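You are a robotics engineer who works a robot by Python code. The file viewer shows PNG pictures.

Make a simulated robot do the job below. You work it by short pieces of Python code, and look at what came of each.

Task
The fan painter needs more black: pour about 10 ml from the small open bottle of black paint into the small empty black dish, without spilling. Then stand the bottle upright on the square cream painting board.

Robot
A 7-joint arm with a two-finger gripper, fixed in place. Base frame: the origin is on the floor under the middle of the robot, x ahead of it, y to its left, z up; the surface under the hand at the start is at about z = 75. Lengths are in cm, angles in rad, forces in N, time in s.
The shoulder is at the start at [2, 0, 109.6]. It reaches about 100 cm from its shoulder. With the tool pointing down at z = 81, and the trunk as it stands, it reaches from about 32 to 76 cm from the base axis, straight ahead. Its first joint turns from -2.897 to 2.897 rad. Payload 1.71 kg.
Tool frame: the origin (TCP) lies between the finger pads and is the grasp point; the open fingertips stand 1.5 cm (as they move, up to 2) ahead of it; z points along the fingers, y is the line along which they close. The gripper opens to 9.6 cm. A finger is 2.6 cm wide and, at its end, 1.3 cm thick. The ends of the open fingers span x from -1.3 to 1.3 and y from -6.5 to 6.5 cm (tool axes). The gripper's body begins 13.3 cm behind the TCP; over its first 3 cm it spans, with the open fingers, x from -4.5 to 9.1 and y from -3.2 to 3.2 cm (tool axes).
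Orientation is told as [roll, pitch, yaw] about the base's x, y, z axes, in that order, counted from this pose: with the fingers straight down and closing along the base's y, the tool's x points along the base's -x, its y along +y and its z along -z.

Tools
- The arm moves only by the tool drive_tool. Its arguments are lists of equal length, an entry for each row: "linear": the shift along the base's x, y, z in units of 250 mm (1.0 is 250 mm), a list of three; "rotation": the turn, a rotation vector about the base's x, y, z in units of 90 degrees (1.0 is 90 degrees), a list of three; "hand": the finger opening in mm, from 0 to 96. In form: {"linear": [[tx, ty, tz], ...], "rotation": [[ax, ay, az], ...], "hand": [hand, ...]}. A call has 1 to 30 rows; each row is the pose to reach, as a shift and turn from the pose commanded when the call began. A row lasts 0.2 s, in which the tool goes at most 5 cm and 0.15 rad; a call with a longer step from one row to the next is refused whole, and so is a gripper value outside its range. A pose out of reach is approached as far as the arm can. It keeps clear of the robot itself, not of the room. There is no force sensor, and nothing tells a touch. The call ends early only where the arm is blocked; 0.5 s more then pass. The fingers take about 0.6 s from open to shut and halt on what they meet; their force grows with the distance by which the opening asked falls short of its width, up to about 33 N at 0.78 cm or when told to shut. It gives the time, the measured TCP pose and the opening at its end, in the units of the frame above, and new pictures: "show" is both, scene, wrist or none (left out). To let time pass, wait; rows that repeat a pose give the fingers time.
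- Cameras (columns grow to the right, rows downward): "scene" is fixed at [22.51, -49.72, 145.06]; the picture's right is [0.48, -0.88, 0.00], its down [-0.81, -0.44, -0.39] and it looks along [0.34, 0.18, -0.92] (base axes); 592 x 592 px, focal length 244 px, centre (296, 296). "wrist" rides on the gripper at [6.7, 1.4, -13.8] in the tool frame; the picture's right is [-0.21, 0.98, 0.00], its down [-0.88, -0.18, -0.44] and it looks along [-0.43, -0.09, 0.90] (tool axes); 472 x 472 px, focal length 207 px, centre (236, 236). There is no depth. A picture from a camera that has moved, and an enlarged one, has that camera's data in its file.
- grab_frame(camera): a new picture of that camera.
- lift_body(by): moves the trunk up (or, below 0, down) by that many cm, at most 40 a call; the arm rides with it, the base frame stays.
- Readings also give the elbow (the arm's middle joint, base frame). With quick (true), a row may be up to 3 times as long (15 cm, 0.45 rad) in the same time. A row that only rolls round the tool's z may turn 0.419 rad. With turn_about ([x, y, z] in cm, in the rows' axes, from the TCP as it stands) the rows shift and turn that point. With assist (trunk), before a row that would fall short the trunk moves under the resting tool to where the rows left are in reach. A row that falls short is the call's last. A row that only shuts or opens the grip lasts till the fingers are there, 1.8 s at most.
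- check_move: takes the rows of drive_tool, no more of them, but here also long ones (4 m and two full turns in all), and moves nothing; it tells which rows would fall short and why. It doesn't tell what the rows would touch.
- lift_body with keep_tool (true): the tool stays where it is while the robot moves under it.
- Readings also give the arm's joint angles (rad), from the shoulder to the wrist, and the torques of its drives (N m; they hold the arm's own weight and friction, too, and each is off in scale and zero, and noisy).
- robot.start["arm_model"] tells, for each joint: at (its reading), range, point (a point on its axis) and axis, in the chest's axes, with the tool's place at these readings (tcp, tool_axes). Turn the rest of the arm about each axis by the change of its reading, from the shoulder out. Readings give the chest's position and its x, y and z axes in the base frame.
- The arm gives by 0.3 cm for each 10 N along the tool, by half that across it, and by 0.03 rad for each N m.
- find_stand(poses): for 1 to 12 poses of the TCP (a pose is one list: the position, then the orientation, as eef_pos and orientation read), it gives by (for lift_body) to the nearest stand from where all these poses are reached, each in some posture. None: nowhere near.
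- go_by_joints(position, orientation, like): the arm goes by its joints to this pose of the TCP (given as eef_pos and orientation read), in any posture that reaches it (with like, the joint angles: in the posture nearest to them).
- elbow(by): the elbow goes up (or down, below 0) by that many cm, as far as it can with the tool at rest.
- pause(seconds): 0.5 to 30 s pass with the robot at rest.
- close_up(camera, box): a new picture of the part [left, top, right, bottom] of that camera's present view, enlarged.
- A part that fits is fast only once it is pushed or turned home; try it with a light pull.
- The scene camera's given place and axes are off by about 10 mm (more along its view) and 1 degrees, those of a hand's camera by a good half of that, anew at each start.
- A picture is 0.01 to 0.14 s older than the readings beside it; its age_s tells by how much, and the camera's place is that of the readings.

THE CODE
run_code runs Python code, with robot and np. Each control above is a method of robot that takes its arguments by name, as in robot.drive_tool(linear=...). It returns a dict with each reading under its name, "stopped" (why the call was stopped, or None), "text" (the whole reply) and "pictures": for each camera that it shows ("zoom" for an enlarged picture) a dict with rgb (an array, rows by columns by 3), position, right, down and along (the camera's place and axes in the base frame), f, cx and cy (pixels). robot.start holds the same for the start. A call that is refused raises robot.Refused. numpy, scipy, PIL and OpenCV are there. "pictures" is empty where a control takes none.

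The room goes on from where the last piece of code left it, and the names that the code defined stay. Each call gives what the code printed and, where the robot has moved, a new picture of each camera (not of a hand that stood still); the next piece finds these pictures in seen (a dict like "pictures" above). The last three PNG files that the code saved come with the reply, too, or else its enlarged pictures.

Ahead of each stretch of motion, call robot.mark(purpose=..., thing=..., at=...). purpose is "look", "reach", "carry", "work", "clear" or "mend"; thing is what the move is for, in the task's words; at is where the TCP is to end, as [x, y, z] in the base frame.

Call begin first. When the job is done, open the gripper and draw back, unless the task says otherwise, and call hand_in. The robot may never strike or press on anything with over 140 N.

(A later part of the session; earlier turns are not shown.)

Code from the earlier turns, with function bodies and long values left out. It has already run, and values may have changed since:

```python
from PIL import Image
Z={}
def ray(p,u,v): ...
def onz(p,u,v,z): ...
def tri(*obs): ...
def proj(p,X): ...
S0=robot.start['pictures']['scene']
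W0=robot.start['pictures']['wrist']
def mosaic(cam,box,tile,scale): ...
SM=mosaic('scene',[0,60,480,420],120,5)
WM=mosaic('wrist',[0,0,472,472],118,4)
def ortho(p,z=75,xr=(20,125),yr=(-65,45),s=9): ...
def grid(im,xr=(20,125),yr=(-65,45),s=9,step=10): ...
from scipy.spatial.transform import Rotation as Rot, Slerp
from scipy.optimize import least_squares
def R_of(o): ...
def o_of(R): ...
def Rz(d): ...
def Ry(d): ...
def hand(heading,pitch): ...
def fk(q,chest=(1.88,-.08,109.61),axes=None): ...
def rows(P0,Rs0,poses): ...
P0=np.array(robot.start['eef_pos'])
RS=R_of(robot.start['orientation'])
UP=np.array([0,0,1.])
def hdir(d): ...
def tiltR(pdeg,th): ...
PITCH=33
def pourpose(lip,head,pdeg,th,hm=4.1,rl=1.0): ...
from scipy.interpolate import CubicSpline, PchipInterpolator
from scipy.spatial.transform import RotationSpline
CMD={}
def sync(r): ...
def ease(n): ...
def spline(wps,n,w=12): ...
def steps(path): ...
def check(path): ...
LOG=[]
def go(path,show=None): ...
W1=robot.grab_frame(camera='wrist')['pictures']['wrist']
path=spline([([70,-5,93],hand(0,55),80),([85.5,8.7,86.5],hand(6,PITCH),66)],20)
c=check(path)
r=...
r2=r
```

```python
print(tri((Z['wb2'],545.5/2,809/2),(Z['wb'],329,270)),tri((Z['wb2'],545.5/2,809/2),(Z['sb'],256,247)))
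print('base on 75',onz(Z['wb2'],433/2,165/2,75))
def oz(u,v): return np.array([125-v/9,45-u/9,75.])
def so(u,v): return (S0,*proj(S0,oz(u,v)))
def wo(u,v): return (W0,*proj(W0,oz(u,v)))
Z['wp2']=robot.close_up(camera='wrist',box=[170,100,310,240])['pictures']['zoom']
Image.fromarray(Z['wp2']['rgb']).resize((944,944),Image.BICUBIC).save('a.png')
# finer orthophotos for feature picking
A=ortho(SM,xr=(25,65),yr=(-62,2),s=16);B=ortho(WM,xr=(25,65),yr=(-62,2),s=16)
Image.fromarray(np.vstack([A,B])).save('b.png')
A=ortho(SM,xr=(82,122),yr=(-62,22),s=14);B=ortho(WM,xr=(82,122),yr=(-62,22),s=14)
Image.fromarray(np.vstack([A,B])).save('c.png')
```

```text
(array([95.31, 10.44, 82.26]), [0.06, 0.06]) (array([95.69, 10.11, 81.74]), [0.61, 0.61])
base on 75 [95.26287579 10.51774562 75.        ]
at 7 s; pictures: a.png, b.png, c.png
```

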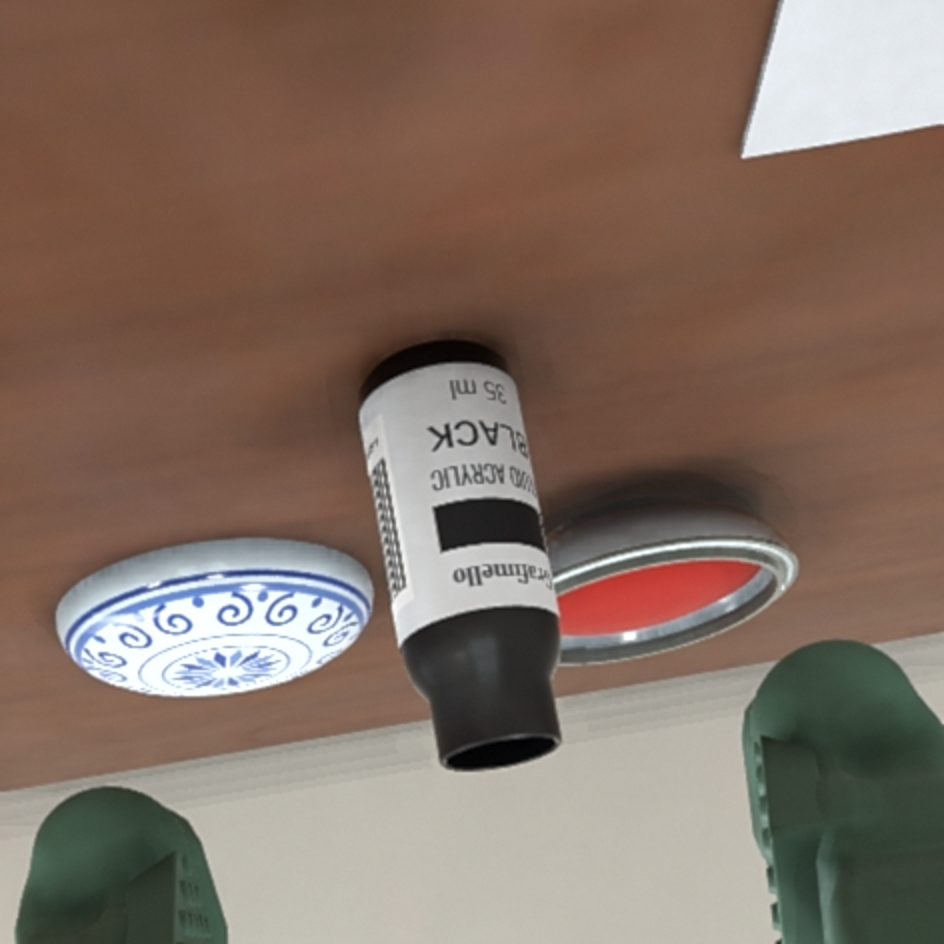

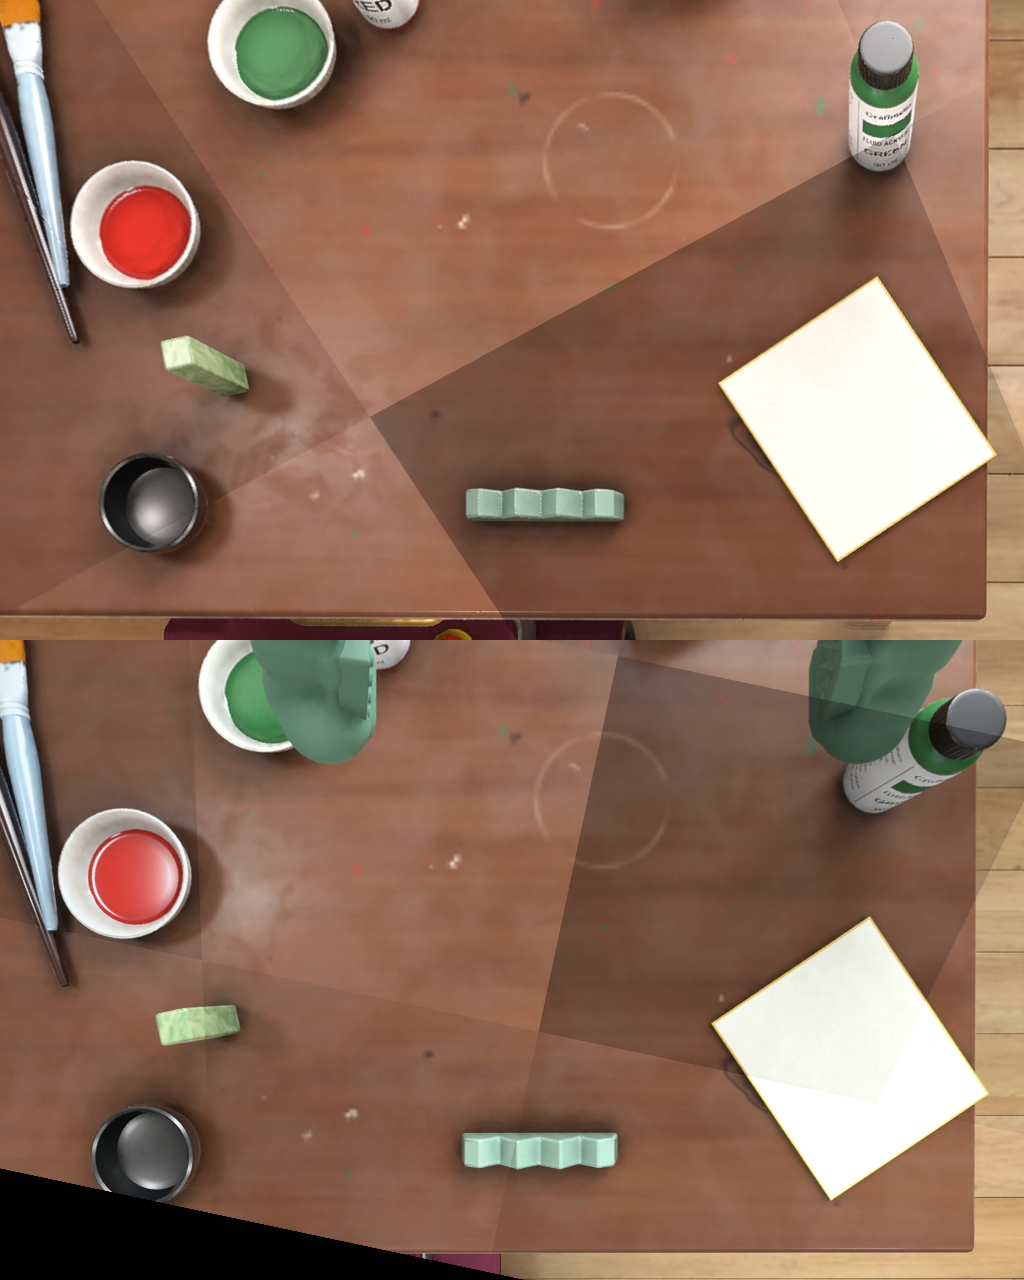

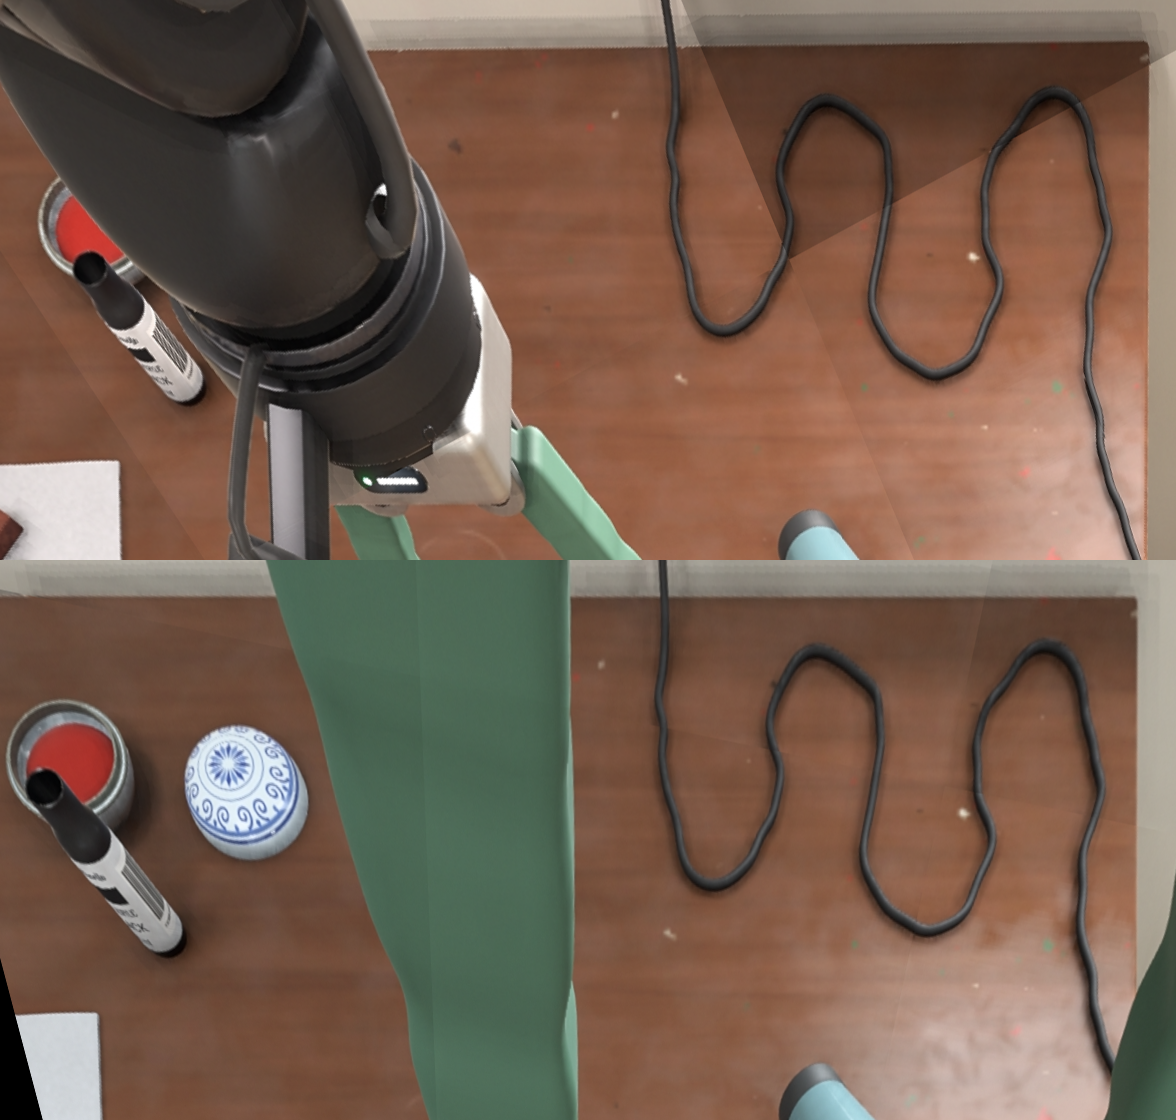

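```python
def ob(p,X): return (p,*proj(p,X))
def o16(u,v): return np.array([65-v/16,2-u/16,75.])
def o14(u,v): return np.array([122-v/14,22-u/14,75.])
def isw(p): return np.linalg.norm(np.array(p['position'])-S0['position'])>1
F=[] # (dz or None, [obs])
for s,w,w1,dz in [((463,221),(455,221),(563,360),0),((524,97),(515,97),(531,457),0),((436,414),(429,414),(567,177),0),((359,474),(351,474),(638,87),0),((314,495),(307,495),(685,45),0),
   ((719,383),(712,383),(326,270),.2),((877,277),(870,277),(243,386),.2),((996,455),(988,453),(79,258),.2),((838,562),(831,560),(152,105),.2)]:
    F.append((dz,[ob(S0,o16(*s)),ob(W0,o16(*w)),(W1,w1[0]/2,w1[1]/2)]))
for s,w in [((614,115),(601,104)),((681,378),(670,374)),((973,257),(963,253)),((1057,386),(1048,385))]:
    F.append((0,[ob(S0,o14(*s)),ob(W0,o14(*w))]))
F.append((0.1,[ob(S0,o14(119,461)),ob(W0,o14(99,453)),(Z['wp2'],371,79)]))
F.append((None,[(Z['sb2'],983/2,462/2),ob(W0,o14(229,204)),(Z['wp2'],113,334)]))
F.append((None,[(Z['sb'],256,247),(Z['wb'],329,270),(Z['wb2'],272.7,404.5)]))
def corr(p,x=None):
    x=CAL if x is None else x
    c=x[6:12] if isw(p) else x[:6]
    M=np.array([p['right'],p['down'],p['along']]).T
    M2=M@Rot.from_rotvec(c[3:]).as_matrix()
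    q=dict(p);q['position']=np.array(p['position'])+M@c[:3];q['right'],q['down'],q['along']=M2.T;return q
P2=np.array(r2['eef_pos']);R2=R_of(r2['orientation'])
def res(x):
    out=list(x[:3]/.8)+list(x[3:6]/.012)+list(x[6:9]/.4)+list(x[9:12]/.007)+[(x[12]-75)/.5,(x[13]-.9)/.5,(x[14]-.8)/.6]
    for i,(dz,obs) in enumerate(F):
        X=x[15+3*i:18+3*i]
        if dz is not None: out.append((X[2]-x[12]-dz)/.04)
        for p,u,v in obs:
            out+=list((proj(corr(p,x),X)-[u,v])/p['f']/(.002 if isw(p) else .001))
    for s,uv in((-1,(88,425.5)),(1,(378.5,368.5))):
        out+=list((proj(corr(Z['wp2'],x),P2+R2@[x[13],s*3.3,x[14]])-uv)/Z['wp2']['f']/.004)
    return np.array(out)
x0=np.r_[np.zeros(12),75,.9,.8,np.concatenate([tri(*o)[0] for _,o in F])]
sol=least_squares(res,x0);CAL=sol.x[:12]
print(sol.cost,sol.x[:15].round(4));print(sol.x[15:].reshape(-1,3).round(2))
cov=np.linalg.inv(sol.jac.T@sol.jac);print(np.sqrt(np.diag(cov))[[12,-3,-2,-1]])
zt=sol.x[12];print(onz(corr(Z['wb2']),433/2,165/2,zt))
```

```text
21.960629921758265 [ 9.6070e-01  7.3030e-01 -7.4260e-01  4.7000e-03 -1.9100e-02  5.8000e-03
 -5.3200e-01  4.4090e-01 -4.0550e-01  1.5800e-02  3.2000e-03  5.1000e-03
  7.4755e+01  1.2585e+00  3.4420e-01]
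[[ 50.73 -26.5   74.76]
 [ 58.58 -30.35  74.75]
 [ 38.51 -24.78  74.76]
 [ 34.72 -19.81  74.76]
 [ 33.35 -16.93  74.77]
 [ 40.43 -42.8   74.96]
 [ 47.1  -52.67  74.94]
 [ 35.91 -60.15  74.94]
 [ 29.16 -50.29  74.96]
 [113.9  -21.33  74.76]
 [ 94.93 -26.18  74.76]
 [103.18 -47.2   74.75]
 [ 93.87 -53.25  74.75]
 [ 89.69  15.08  74.86]
 [105.03   4.15  76.27]
 [ 95.06  10.04  82.28]]
[0.23256791 0.32846129 0.07684565 0.23712579]
[95.18534277 10.16095932 74.75495477]
at 7 s; pictures: none, as the robot has not moved
```

```python
G=np.array([95.3,10.15,78.1])
robot.mark(purpose='reach',thing='small open bottle of black paint',at=[float(v) for v in G])
path=spline([([91,9.6,81.6],hand(6,PITCH),56),(G,hand(6,PITCH),48)],10)
print(steps(path));c=check(path);print(c)
if c.startswith('every'):
    r=go(path);r3=r
    Z['w3']=robot.close_up(camera='wrist',box=[156,140,336,320])['pictures']['zoom']
    Z['s3']=robot.close_up(camera='scene',box=[205,115,285,195])['pictures']['zoom']
    Image.fromarray(Z['w3']['rgb']).resize((944,944),Image.BICUBIC).save('a.png')
    Image.fromarray(Z['s3']['rgb']).resize((888,888),Image.BICUBIC).save('b.png')
```

```text
(np.float64(2.006738323972235), 1.3239754066864877e-16)
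every row is in reach
t 9.6 stopped None pos [94.99, 10.21, 78.14] err [-0.31  0.06  0.04] [0.15 0.35 0.13] w 4.76 q [-0.115, 1.283, -0.002, 0.829, -0.232, 0.024, 0.239]
at 10 s; pictures: scene, wrist, a.png, b.png
```

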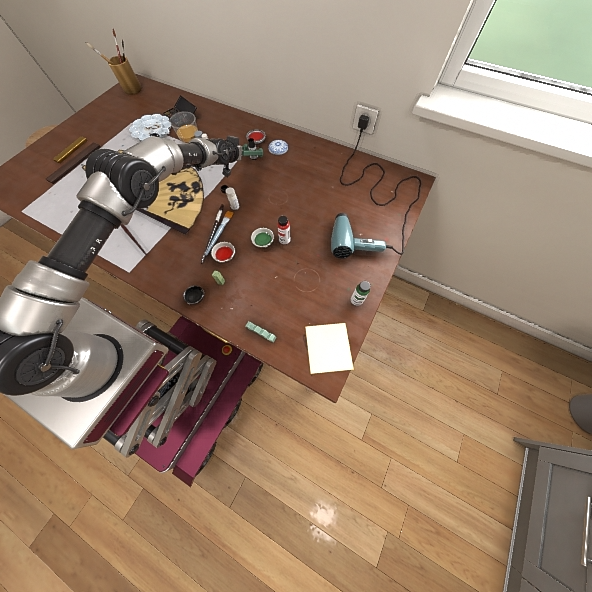

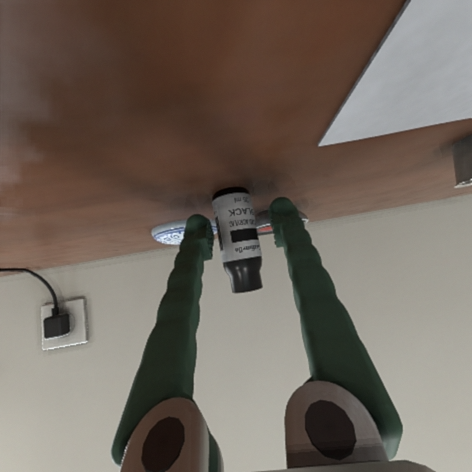

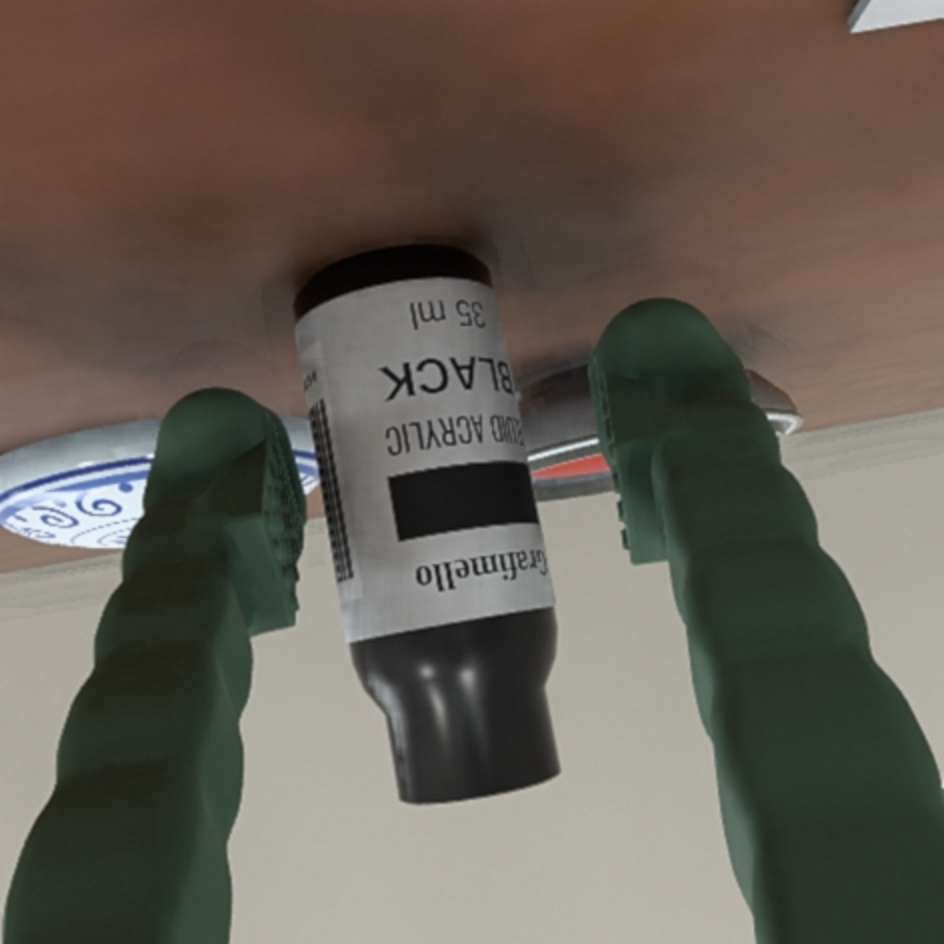

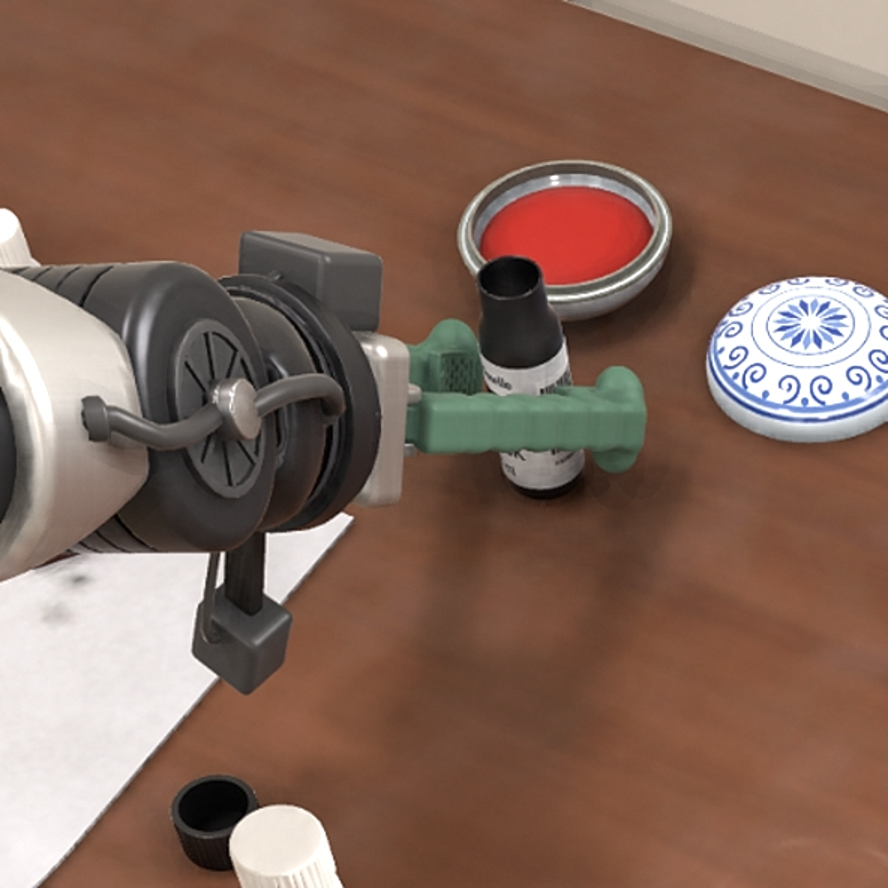

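```python
F[-1][1].append((Z['w3'],240,393))
F[-3][1].append((Z['w3'],852/2,32/2))
P3=np.array(r3['eef_pos']);R3=R_of(r3['orientation'])
def res(x):
    out=list(x[:3]/.8)+list(x[3:6]/.012)+list(x[6:9]/.4)+list(x[9:12]/.007)+[(x[12]-75)/.5,(x[13]-.9)/.5,(x[14]-.8)/.6]
    for i,(dz,obs) in enumerate(F):
        X=x[15+3*i:18+3*i]
        if dz is not None: out.append((X[2]-x[12]-dz)/.04)
        for p,u,v in obs:
            out+=list((proj(corr(p,x),X)-[u,v])/p['f']/(.003 if isw(p) else .001))
    for s,uv in((-1,(88,425.5)),(1,(378.5,368.5))):
        out+=list((proj(corr(Z['wp2'],x),P2+R2@[x[13],s*3.3,x[14]])-uv)/Z['wp2']['f']/.004)
    return np.array(out)
sol=least_squares(res,sol.x);CAL=sol.x[:12]
print(sol.cost,sol.x[:15].round(4));print(sol.x[-9:].reshape(-1,3).round(2))
B=sol.x[-3:];print('axis at TCP height in tool frame',R3.T@(np.r_[B[:2],P3[2]]-P3))
w=corr(Z['w3'])
def onplane(p,u,v,X0,n):
    o,d=ray(p,u,v);return o+d*((X0-o)@n)/(d@n)
n=hdir(6)
for nm,uv in dict(padL=(297,624),padR=(630,563),bl=(294,310),br=(492,278),l1=(347,642),r1=(555,608),sl=(354,668),sr=(556,655),nl=(386,718),nr=(546,688),ml=(400,800),mr=(560,772)).items():
    X=onplane(w,uv[0]/2,uv[1]/2,B,n);print(nm,((X-P3)@hdir(96)).round(2),X[2].round(2))
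```

```text
15.723750243597813 [ 7.26800e-01  7.41100e-01 -8.07900e-01  6.20000e-03 -1.40000e-02
  3.80000e-03 -4.86400e-01  4.24100e-01 -4.21000e-01  1.12000e-02
  1.10000e-03  3.40000e-03  7.47862e+01  1.21340e+00  3.11200e-01]
[[ 89.82  15.04  74.88]
 [105.16   4.08  76.4 ]
 [ 95.23  10.01  82.31]]
axis at TCP height in tool frame [-0.12148212 -0.22696574  0.18333809]
padL -2.46 79.57
padR 2.46 79.59
bl -1.72 74.86
br 1.32 75.02
l1 -1.78 79.96
r1 1.29 80.02
sl -1.74 80.35
sr 1.17 80.68
nl -1.4 81.13
nr 0.94 81.11
ml -1.4 82.3
mr 0.91 82.3
at 10 s; pictures: none, as the robot has not moved
```

```python
G2=G-0.25*hdir(96)+0.2*hdir(6)
Rg=hand(6,PITCH)
robot.mark(purpose='reach',thing='small open bottle of black paint',at=[float(v) for v in G2])
r=go([((G+G2)/2,Rg,41),(G2,Rg,36),(G2,Rg,31),(G2,Rg,24)]);r4=r
Z['w4']=robot.close_up(camera='wrist',box=[156,140,336,320])['pictures']['zoom']
Image.fromarray(Z['w4']['rgb']).resize((944,944),Image.BICUBIC).save('a.png')
print(r['text'])
```

```text
t 11.8 stopped None pos [95.37, 10.04, 78.15] err [-0.16  0.12  0.05] [ 0.17  0.18 -0.1 ] w 2.8 q [-0.108, 1.292, 0.007, 0.808, -0.236, 0.035, 0.236]
time: 11.8
eef_pos: [95.37, 10.04, 78.15]
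orientation: [0.006, -0.992, 0.098]
width: 2.8
joint angles: [-0.108, 1.292, 0.007, 0.808, -0.236, 0.035, 0.236]
joint torques: [0.04, -31.44, 1.52, -9.44, -0.16, -1.32, -0.05]
elbow: [41.55, 4.31, 107.48]
joints allow a turn about the tool's z of: [3.84, -3.84]
trunk travel left (down, up): [-7.5, 31.1]
chest position: [1.71, 0.05, 99.75]
chest axes: [[0.9999, 0.0001, -0.0168], [-0.0001, 1.0, 0.0], [0.0168, 0.0, 0.9999]]
at 12 s; pictures: scene, wrist, a.png
```

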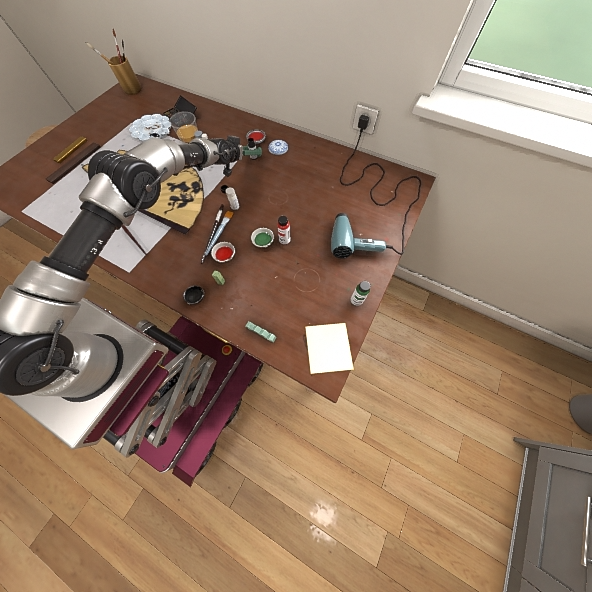

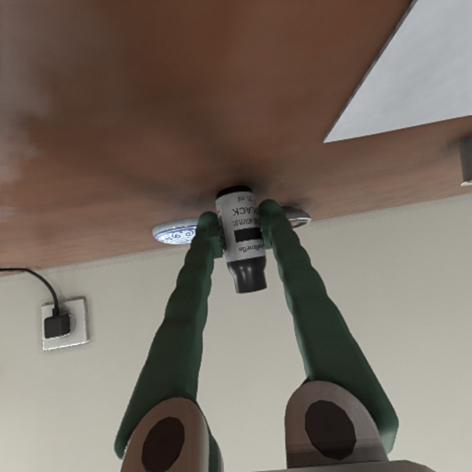

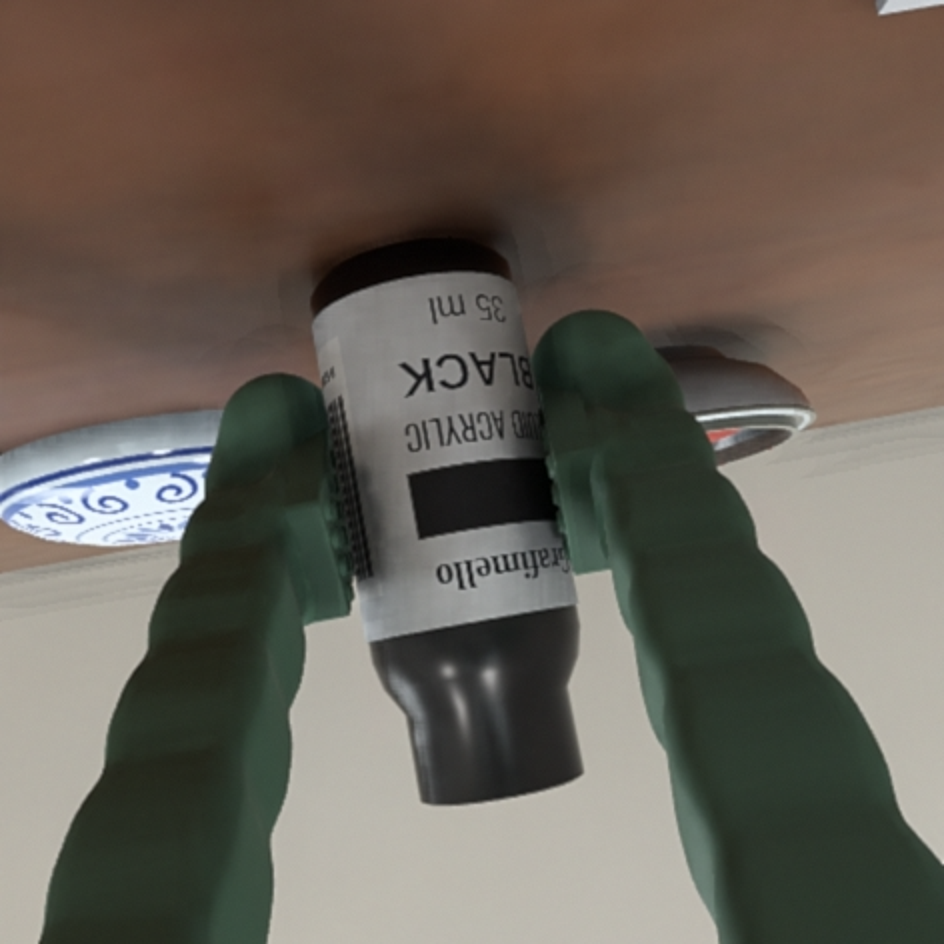

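```python
P4=np.array(r4['eef_pos']);R4=R_of(r4['orientation'])
MOUTH_T=R4.T@(np.array([95.28,10.03,82.3])-P4);AX_T=R4.T@UP
print(MOUTH_T,AX_T)
g=np.arange(-1.5,1.5,.04)+.02;zz=np.arange(.12,7.5,.04)
X,Y,ZZ=np.meshgrid(g,g,zz,indexing='ij')
rin=np.interp(ZZ,[0,5.45,5.9,6.35,7.5],[1.42,1.42,1.27,1.07,1.06]);m=X**2+Y**2<rin**2
bx,bz=X[m],ZZ[m]
def keep(th):
    t=np.radians(th);return ((bz-7.5)*np.cos(t)-(bx-1.06)*np.sin(t)<0).sum()*.04**3
print([(t,round(keep(t),1)) for t in [0,20,30,40,50,55,60,65,70,72,74,76,78,80,82,84,86,88,90,92,95,100]])
Z['sd2']=robot.close_up(camera='scene',box=[176,277,212,313])['pictures']['zoom']
Image.fromarray(Z['sd']['rgb'][222:472,110:360]).resize((1000,1000),Image.BICUBIC).save('a.png')
Image.fromarray(Z['wd']['rgb'][0:250,95:345]).resize((1000,1000),Image.BICUBIC).save('b.png')
Image.fromarray(Z['sd2']['rgb']).resize((1000,1000),Image.BICUBIC).save('c.png')
```

```text
[-3.42452449  0.01292931 -2.34588253] [-0.83712169  0.00328208 -0.54700687]
[(0, np.float64(42.6)), (20, np.float64(41.2)), (30, np.float64(40.4)), (40, np.float64(39.2)), (50, np.float64(37.2)), (55, np.float64(35.7)), (60, np.float64(33.7)), (65, np.float64(31.0)), (70, np.float64(27.0)), (72, np.float64(24.9)), (74, np.float64(22.3)), (76, np.float64(19.7)), (78, np.float64(17.0)), (80, np.float64(14.3)), (82, np.float64(11.7)), (84, np.float64(9.2)), (86, np.float64(6.8)), (88, np.float64(4.6)), (90, np.float64(2.7)), (92, np.float64(1.2)), (95, np.float64(0.2)), (100, np.float64(0.0))]
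at 12 s; pictures: a.png, b.png, c.png
```

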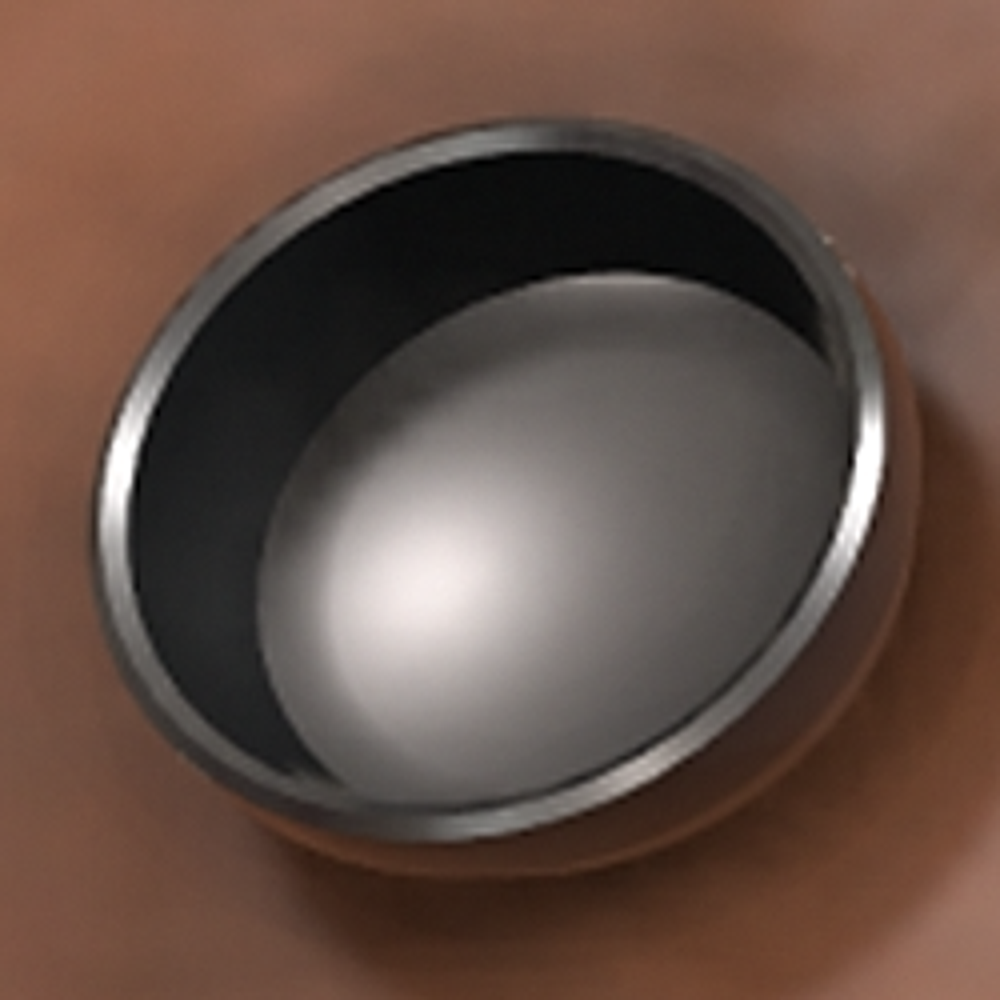

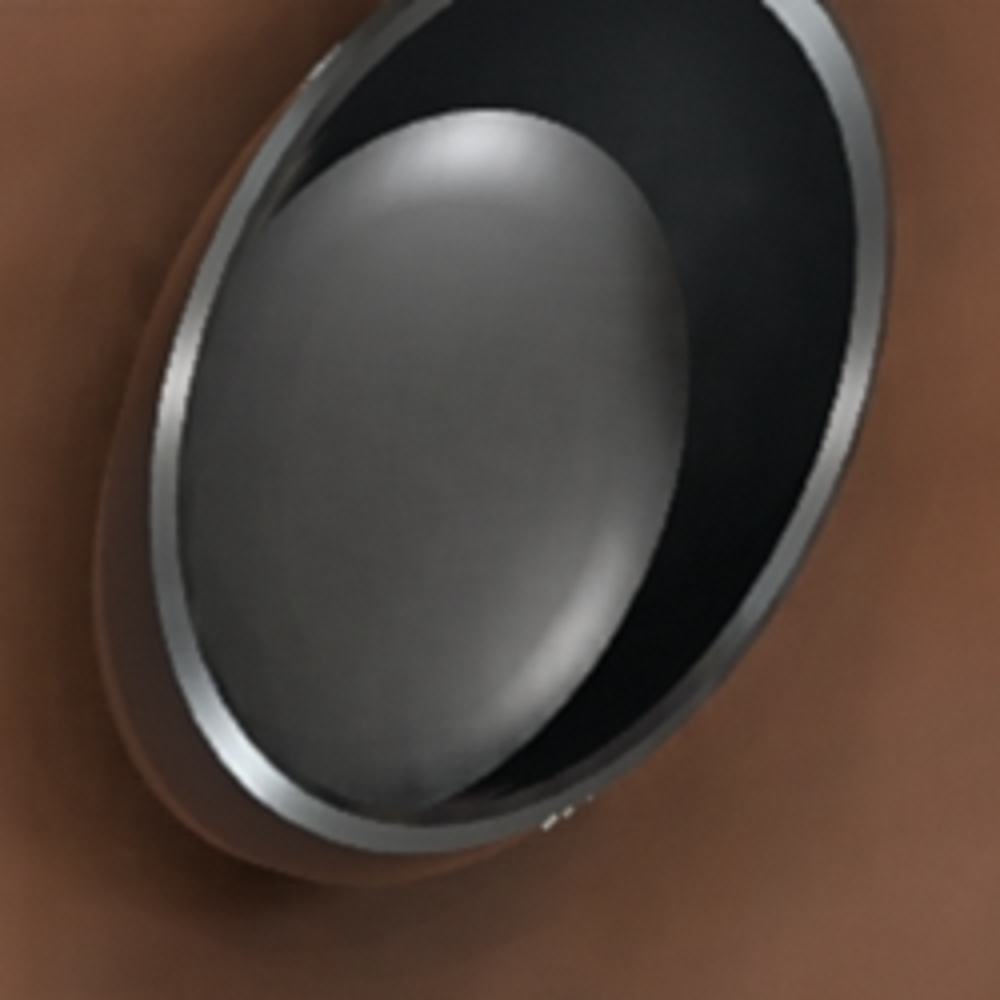

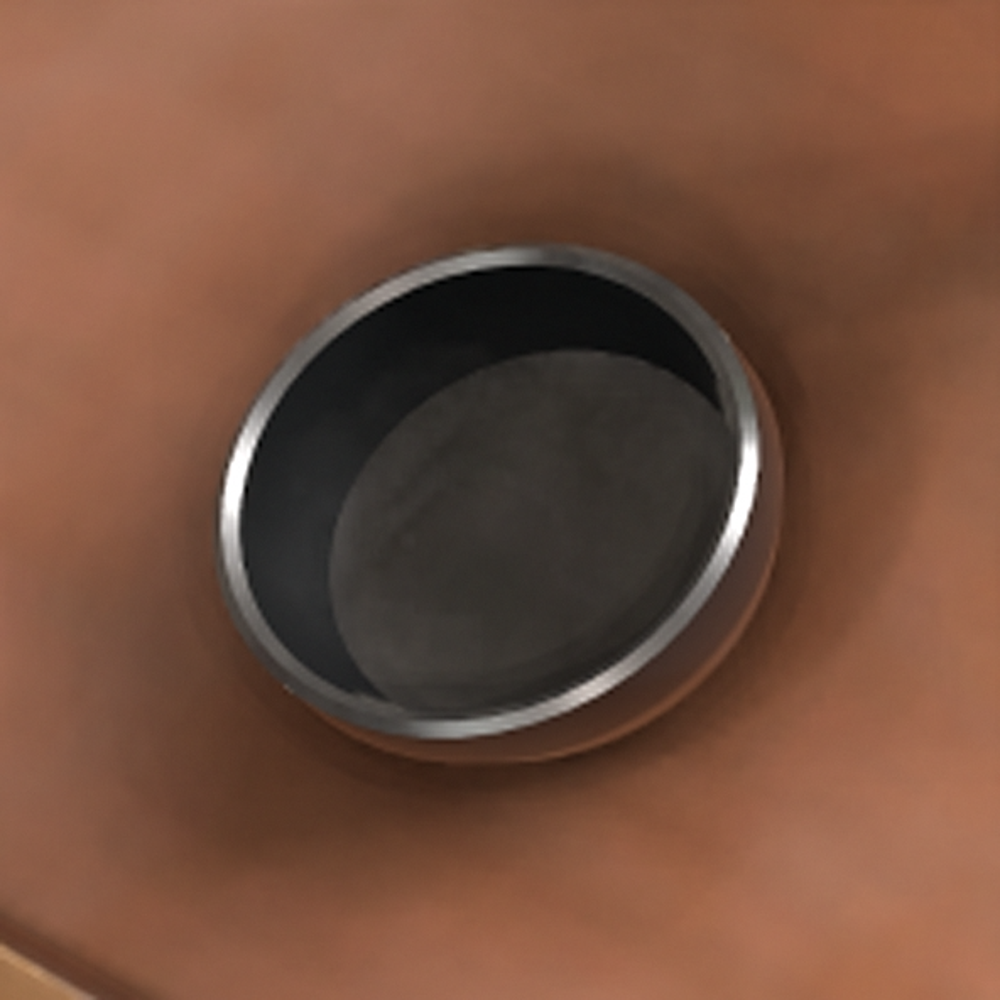

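```python
def A2s(pts): return [(Z['sd'],110+u/4,222+v/4) for u,v in pts]
def B2w(pts): return [(Z['wd'],95+u/4,v/4) for u,v in pts]
rim=A2s([(550,152),(400,181),(250,270),(160,400),(131,540),(170,680),(420,803),(600,757),(760,650),(845,500),(810,295),(700,190)])+B2w([(857,250),(830,80),(835,400),(740,610),(420,823),(260,750),(180,520),(205,350),(345,80)])
flo=A2s([(620,271),(480,297),(350,380),(280,490),(257,600),(285,715),(760,303)])+B2w([(490,108),(360,150),(620,170),(689,370),(660,540),(570,700),(480,780)])
def circ_res(obs,c,z,r): return [np.hypot(*(onz(corr(p),u,v,z)[:2]-c))-r for p,u,v in obs]
def rd(x): return np.r_[circ_res(rim,x[:2],x[2],x[3]),circ_res(flo,x[:2],x[4],x[5])]
s=least_squares(rd,[33,-8,77,2.7,75.2,2.4]);print(s.x.round(2),np.std(s.fun));DISH=s.x
def rs(x): return np.r_[circ_res(rim[:12],x[:2],DISH[2],x[2]),circ_res(flo[:7],x[:2],x[3],x[4])]
s=least_squares(rs,[33,-8,2.7,75.2,2.4]);print(s.x.round(2),np.std(s.fun))
def rs(x): return np.r_[circ_res(rim[12:],x[:2],DISH[2],x[2]),circ_res(flo[7:],x[:2],x[3],x[4])]
s=least_squares(rs,[33,-8,2.7,75.2,2.4]);print(s.x.round(2),np.std(s.fun))
print('seal top',tri((corr(Z['sd']),451,133),(corr(Z['wd']),168,375)))
```

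```text
[32.77 -7.87 77.05  2.81 75.51  2.46] 0.03660281067106502
[32.76 -7.86  2.78 75.53  2.45] 0.028489416785026818
[32.76 -7.87  2.84 75.48  2.47] 0.02321209512317546
seal top (array([ 40.87, -11.67,  80.92]), [0.21, 0.21])
at 12 s; pictures: none, as the robot has not moved
```

```python
HEAD,PD=-90,-45
DC=np.array([DISH[0],DISH[1],0.]);ZT=74.79
Rup=Rz(HEAD-6)@Rot.from_euler('z',np.radians(6)-0.098).as_matrix()@R4   # bottle exactly upright
print(Rup@AX_T,o_of(Rup))
def pp(th,lz,back=0.3,off=np.zeros(3)):
    T=tiltR(PD,th);R=T@Rup
    lip=DC-back*hdir(PD)+[0,0,lz]+off
    return lip-R@MOUTH_T-T@(1.12*hdir(PD)),R,24
e1=np.array([0,1.,0]);e2=np.cross(AX_T,e1)
an=np.linspace(0,2*np.pi,36,endpoint=False)
BOT=np.array([MOUTH_T+(h-7.5)*AX_T+np.interp(h,[0,5.5,6.3,7.5],[1.52,1.52,1.17,1.16])*(np.cos(a)*e1+np.sin(a)*e2) for h in np.linspace(0,7.5,26) for a in an])
FIN=np.array([[x,s*y,z] for s in(-1,1) for x in(-1.4,0,1.4) for y in (1.4,2.2,3.1) for z in np.arange(-13,2.1,.5)])
def clear(p,R):
    out=[]
    for C in (BOT,FIN):
        Q=C@R.T+p;rr=np.hypot(Q[:,0]-DC[0],Q[:,1]-DC[1])
        d=np.hypot(np.maximum(rr-3.2,0),np.maximum(Q[:,2]-77.05,0))
        out+=[round(min(d.min(),Q[:,2].min()-ZT),2)]
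    return out
for th in (30,40,50,55,60,65,70,75,80,85,90):
    print(th,[(lz,*map(float,clear(*pp(th,lz)[:2]))) for lz in (79,79.5,80,80.5,81,82,83,84)])
```

```text
[-3.78070689e-18  1.47390887e-16  1.00000000e+00] [ 0.006      -0.992      -1.57079633]
30 [(79, -2.48, -2.23), (79.5, -1.98, -1.73), (80, -1.48, -1.23), (80.5, -0.98, -0.73), (81, -0.48, -0.23), (82, 0.0, 0.0), (83, 0.07, 0.0), (84, 0.57, 0.51)]
40 [(79, -1.79, -1.84), (79.5, -1.29, -1.34), (80, -0.79, -0.84), (80.5, -0.29, -0.34), (81, 0.02, 0.0), (82, 0.57, 0.0), (83, 1.22, 0.21), (84, 1.85, 0.92)]
50 [(79, -0.91, -1.27), (79.5, -0.41, -0.77), (80, 0.06, -0.27), (80.5, 0.39, 0.0), (81, 0.77, 0.0), (82, 1.53, 0.0), (83, 2.3, 0.81), (84, 3.07, 1.81)]
55 [(79, -0.41, -0.92), (79.5, 0.06, -0.42), (80, 0.38, 0.0), (80.5, 0.78, 0.0), (81, 1.19, 0.0), (82, 2.0, 0.2), (83, 2.82, 1.07), (84, 3.64, 2.06)]
60 [(79, 0.0, -0.53), (79.5, 0.31, -0.03), (80, 0.72, 0.0), (80.5, 1.14, 0.0), (81, 1.58, 0.0), (82, 2.45, 0.44), (83, 3.31, 1.44), (84, 4.17, 2.4)]
65 [(79, 0.2, -0.11), (79.5, 0.6, 0.0), (80, 1.05, 0.0), (80.5, 1.51, 0.0), (81, 1.96, 0.0), (82, 2.87, 0.64), (83, 3.77, 1.64), (84, 4.68, 2.64)]
70 [(79, 0.46, 0.0), (79.5, 0.92, 0.0), (80, 1.39, 0.0), (80.5, 1.86, 0.0), (81, 2.33, 0.0), (82, 3.27, 0.87), (83, 4.21, 1.87), (84, 5.14, 2.87)]
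75 [(79, 0.74, 0.0), (79.5, 1.23, 0.0), (80, 1.7, 0.07), (80.5, 2.19, 0.17), (81, 2.67, 0.34), (82, 3.64, 1.18), (83, 4.6, 2.16), (84, 5.57, 3.15)]
80 [(79, 1.03, 0.14), (79.5, 1.51, 0.21), (80, 2.01, 0.34), (80.5, 2.5, 0.53), (81, 2.99, 0.76), (82, 3.98, 1.56), (83, 4.96, 2.51), (84, 5.95, 3.49)]
85 [(79, 1.3, 0.3), (79.5, 1.8, 0.45), (80, 2.3, 0.67), (80.5, 2.79, 0.91), (81, 3.29, 1.18), (82, 4.28, 1.97), (83, 5.28, 2.9), (84, 6.28, 3.86)]
90 [(79, 1.56, 0.52), (79.5, 2.06, 0.75), (80, 2.56, 1.01), (80.5, 3.06, 1.3), (81, 3.56, 1.61), (82, 4.56, 2.4), (83, 5.56, 3.31), (84, 6.56, 4.26)]
at 12 s; pictures: none, as the robot has not moved
```

```python
FIN=np.array([[x,s*y,z] for s in(-1,1) for x in(-1.3,0,1.3) for y in (1.4,2.2,3.1) for z in np.arange(-13,1.3,.4)]+[[x,s*y,2.0] for s in(-1,1) for x in(-.7,0,.7) for y in (1.6,2.2,2.8)])
for PD in (-90,-75,-65,-55):
  for back in (.4,.9):
    o=[]
    for th in (30,40,50,55,60,65,70,75,80,85,90):
        for lz in np.arange(78,88,.1):
            if min(clear(*pp(th,lz,back)[:2]))>=0.6 and min(clear(*pp(th,lz+.5,back)[:2]))>=0.6: break
        o.append((th,round(float(lz),1)))
    print(PD,back,o)
```

```text
-90 0.4 [(30, 83.9), (40, 82.0), (50, 81.3), (55, 80.3), (60, 79.9), (65, 79.5), (70, 79.2), (75, 78.9), (80, 78.6), (85, 78.3), (90, 78.1)]
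-90 0.9 [(30, 83.1), (40, 81.9), (50, 80.6), (55, 80.1), (60, 79.6), (65, 79.3), (70, 79.0), (75, 78.7), (80, 78.5), (85, 78.3), (90, 78.1)]
-75 0.4 [(30, 83.9), (40, 82.4), (50, 81.8), (55, 81.3), (60, 80.3), (65, 79.9), (70, 79.5), (75, 78.9), (80, 78.6), (85, 78.3), (90, 78.1)]
-75 0.9 [(30, 83.1), (40, 82.3), (50, 81.4), (55, 80.3), (60, 79.9), (65, 79.3), (70, 79.0), (75, 78.7), (80, 78.5), (85, 78.3), (90, 78.1)]
-65 0.4 [(30, 83.9), (40, 82.8), (50, 82.2), (55, 81.9), (60, 81.2), (65, 80.5), (70, 80.0), (75, 79.4), (80, 78.7), (85, 78.3), (90, 78.1)]
-65 0.9 [(30, 83.4), (40, 82.7), (50, 82.1), (55, 81.0), (60, 80.4), (65, 79.3), (70, 79.0), (75, 78.7), (80, 78.5), (85, 78.3), (90, 78.1)]
-55 0.4 [(30, 83.9), (40, 83.2), (50, 82.5), (55, 82.2), (60, 81.9), (65, 81.0), (70, 80.7), (75, 80.2), (80, 79.2), (85, 78.6), (90, 78.2)]
-55 0.9 [(30, 83.5), (40, 82.9), (50, 82.4), (55, 82.1), (60, 81.2), (65, 80.8), (70, 79.2), (75, 78.8), (80, 78.5), (85, 78.3), (90, 78.1)]
at 12 s; pictures: none, as the robot has not moved
```

```python
PD=-68
LZ=PchipInterpolator([0,30,40,50,60,65,70,75,80,85,90,110],[88,85,83.8,82.6,81.2,80.5,79.9,79.5,79.2,79.0,78.8,78.8])
OFF=np.zeros(3)
def pz(th): return pp(th,float(LZ(th)),0.7,OFF)
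def up(head): return Rz(head-HEAD)@Rup
wps=[(G2+[-1.2,-.1,5],Rg,24),([82,7.5,90],up(2),24),([60,1.5,91],up(-30),24),([42,-3,88.5],tiltR(PD,8)@up(-72),24),pz(35)]
path=spline(wps,30)
print(steps(path));c=check(path);print(c)
full=wps+[pz(t) for t in (50,65,80,95,70,40)]+[([35,-18,87],up(-90),24),([38.5,-51,85],up(-90),24),([38.5,-51,78.3],up(-90),24)]
c2=check(full);print(c2)
print([round(float(np.degrees(np.arccos((R@AX_T)[2]))),1) for p,R,h in path])
if c.startswith('every') and c2.startswith('every'):
    robot.mark(purpose='carry',thing='small open bottle of black paint',at=[float(v) for v in pz(35)[0]])
    r=go(path);r5=r
    Z['s5']=robot.close_up(camera='scene',box=[150,255,230,335])['pictures']['zoom']
    Image.fromarray(Z['s5']['rgb']).resize((888,888),Image.BICUBIC).save('b.png')
```

```text
(np.float64(3.976547551456887), 0.1513706118996719)
every row is in reach
every row is in reach
[0.2, 0.2, 0.3, 0.3, 0.2, 0.2, 0.2, 0.1, 0.1, 0.0, 0.1, 0.2, 0.3, 0.4, 0.3, 0.0, 0.4, 0.7, 1.2, 2.9, 6.0, 10.2, 15.1, 20.1, 24.6, 28.4, 31.3, 33.4, 34.6, 35.0]
Traceback (most recent call last):
  File "code19", line 15, in <module>
    r=go(path);r5=r
  File "code8", line 23, in go
    r=robot.drive_tool(**kw)
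Refused: row 18 steps farther than a row can; nothing moved
at 12 s; pictures: scene, wrist
```

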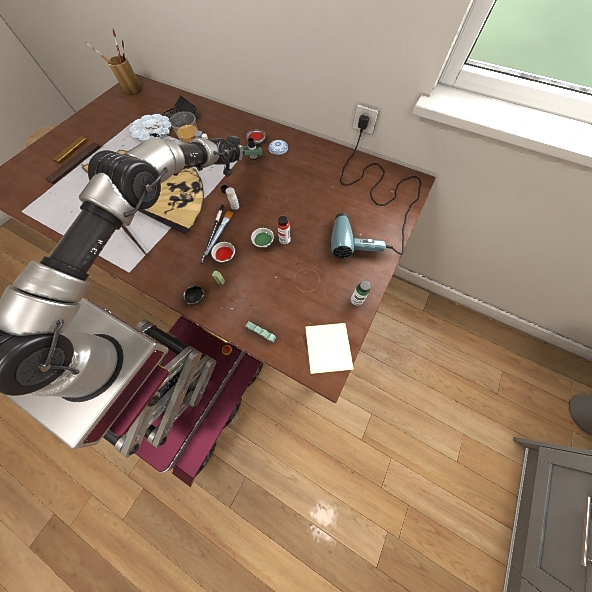

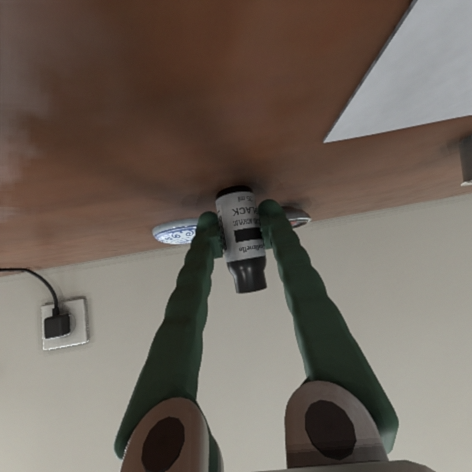

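```python
wps=[(G2+[-1.2,-.1,5],Rg,24),([82,7.5,90],up(0),24),([60,1.5,91],up(-34),24),([42,-3,88.5],tiltR(PD,6)@up(-73),24),pz(32)]
path=spline(wps,30,w=25)
st=steps(path);print(st);c=check(path);print(c)
if c.startswith('every') and st[0]<4.9 and st[1]<.148:
    robot.mark(purpose='carry',thing='small open bottle of black paint',at=[float(v) for v in pz(32)[0]])
    r=go(path);r5=r
    Z['s5']=robot.close_up(camera='scene',box=[150,255,230,335])['pictures']['zoom']
    Image.fromarray(Z['s5']['rgb']).resize((888,888),Image.BICUBIC).save('b.png')
```

```text
(np.float64(3.9071265631255154), 0.13736319243224057)
every row is in reach
t 18.1 stopped None pos [31.25, -4.32, 81.86] err [-0.07  0.06  0.06] [-0.17 -0.08 -0.31] w 2.42 q [-1.285, 1.026, -1.435, 2.459, 0.792, 0.773, 0.721]
at 18 s; pictures: scene, wrist, b.png
```

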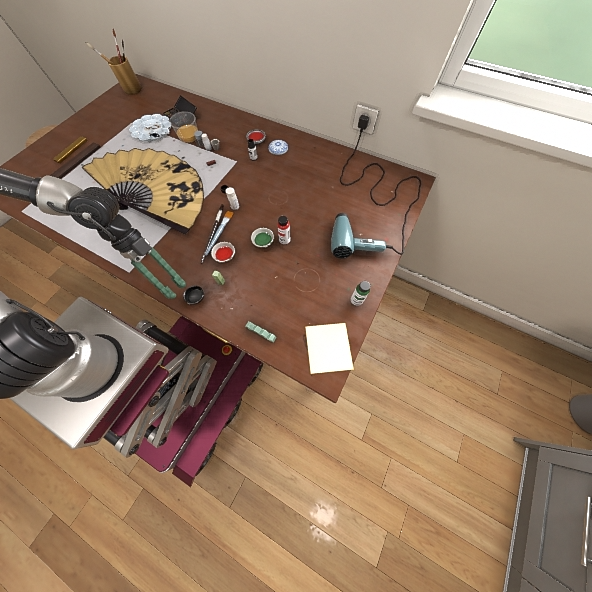

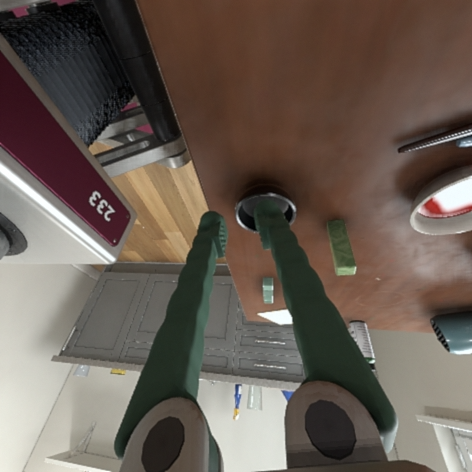

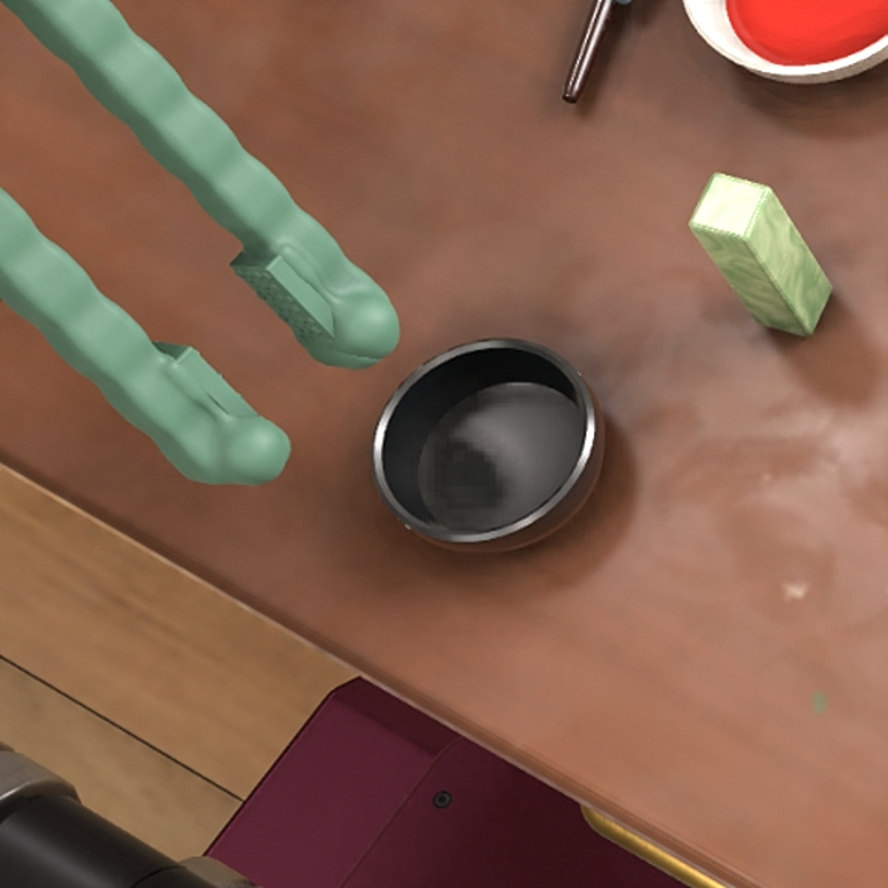

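```python
Z['sb5']=robot.close_up(camera='scene',box=[225,115,285,175])['pictures']['zoom']
Image.fromarray(np.hstack([Z['sb']['rgb'],Z['sb5']['rgb']])).resize((1480,740),Image.BICUBIC).save('a.png')
Z['sw5']=robot.close_up(camera='scene',box=[170,110,320,260])['pictures']['zoom']
Image.fromarray(Z['sw5']['rgb']).resize((1000,1000),Image.BICUBIC).save('b.png')
Z['wf5']=robot.close_up(camera='wrist',box=[190,175,310,295])['pictures']['zoom']
Image.fromarray(Z['wf5']['rgb']).resize((944,944),Image.BICUBIC).save('c.png')
print(r5['text'])
```

```text
time: 18.1
eef_pos: [31.25, -4.32, 81.86]
orientation: [-0.216, -0.46, -1.423]
width: 2.42
joint angles: [-1.285, 1.026, -1.435, 2.459, 0.792, 0.773, 0.721]
joint torques: [-0.07, -15.0, -6.1, -4.27, -0.78, -0.16, -0.07]
elbow: [15.68, 32.15, 119.97]
joints allow a turn about the tool's z of: [2.793, -5.411]
trunk travel left (down, up): [-7.5, 31.1]
chest position: [1.68, -0.05, 99.43]
chest axes: [[0.9999, 0.0, -0.0167], [0.0, 1.0, 0.0002], [0.0167, -0.0002, 0.9999]]
at 18 s; pictures: a.png, b.png, c.png
```

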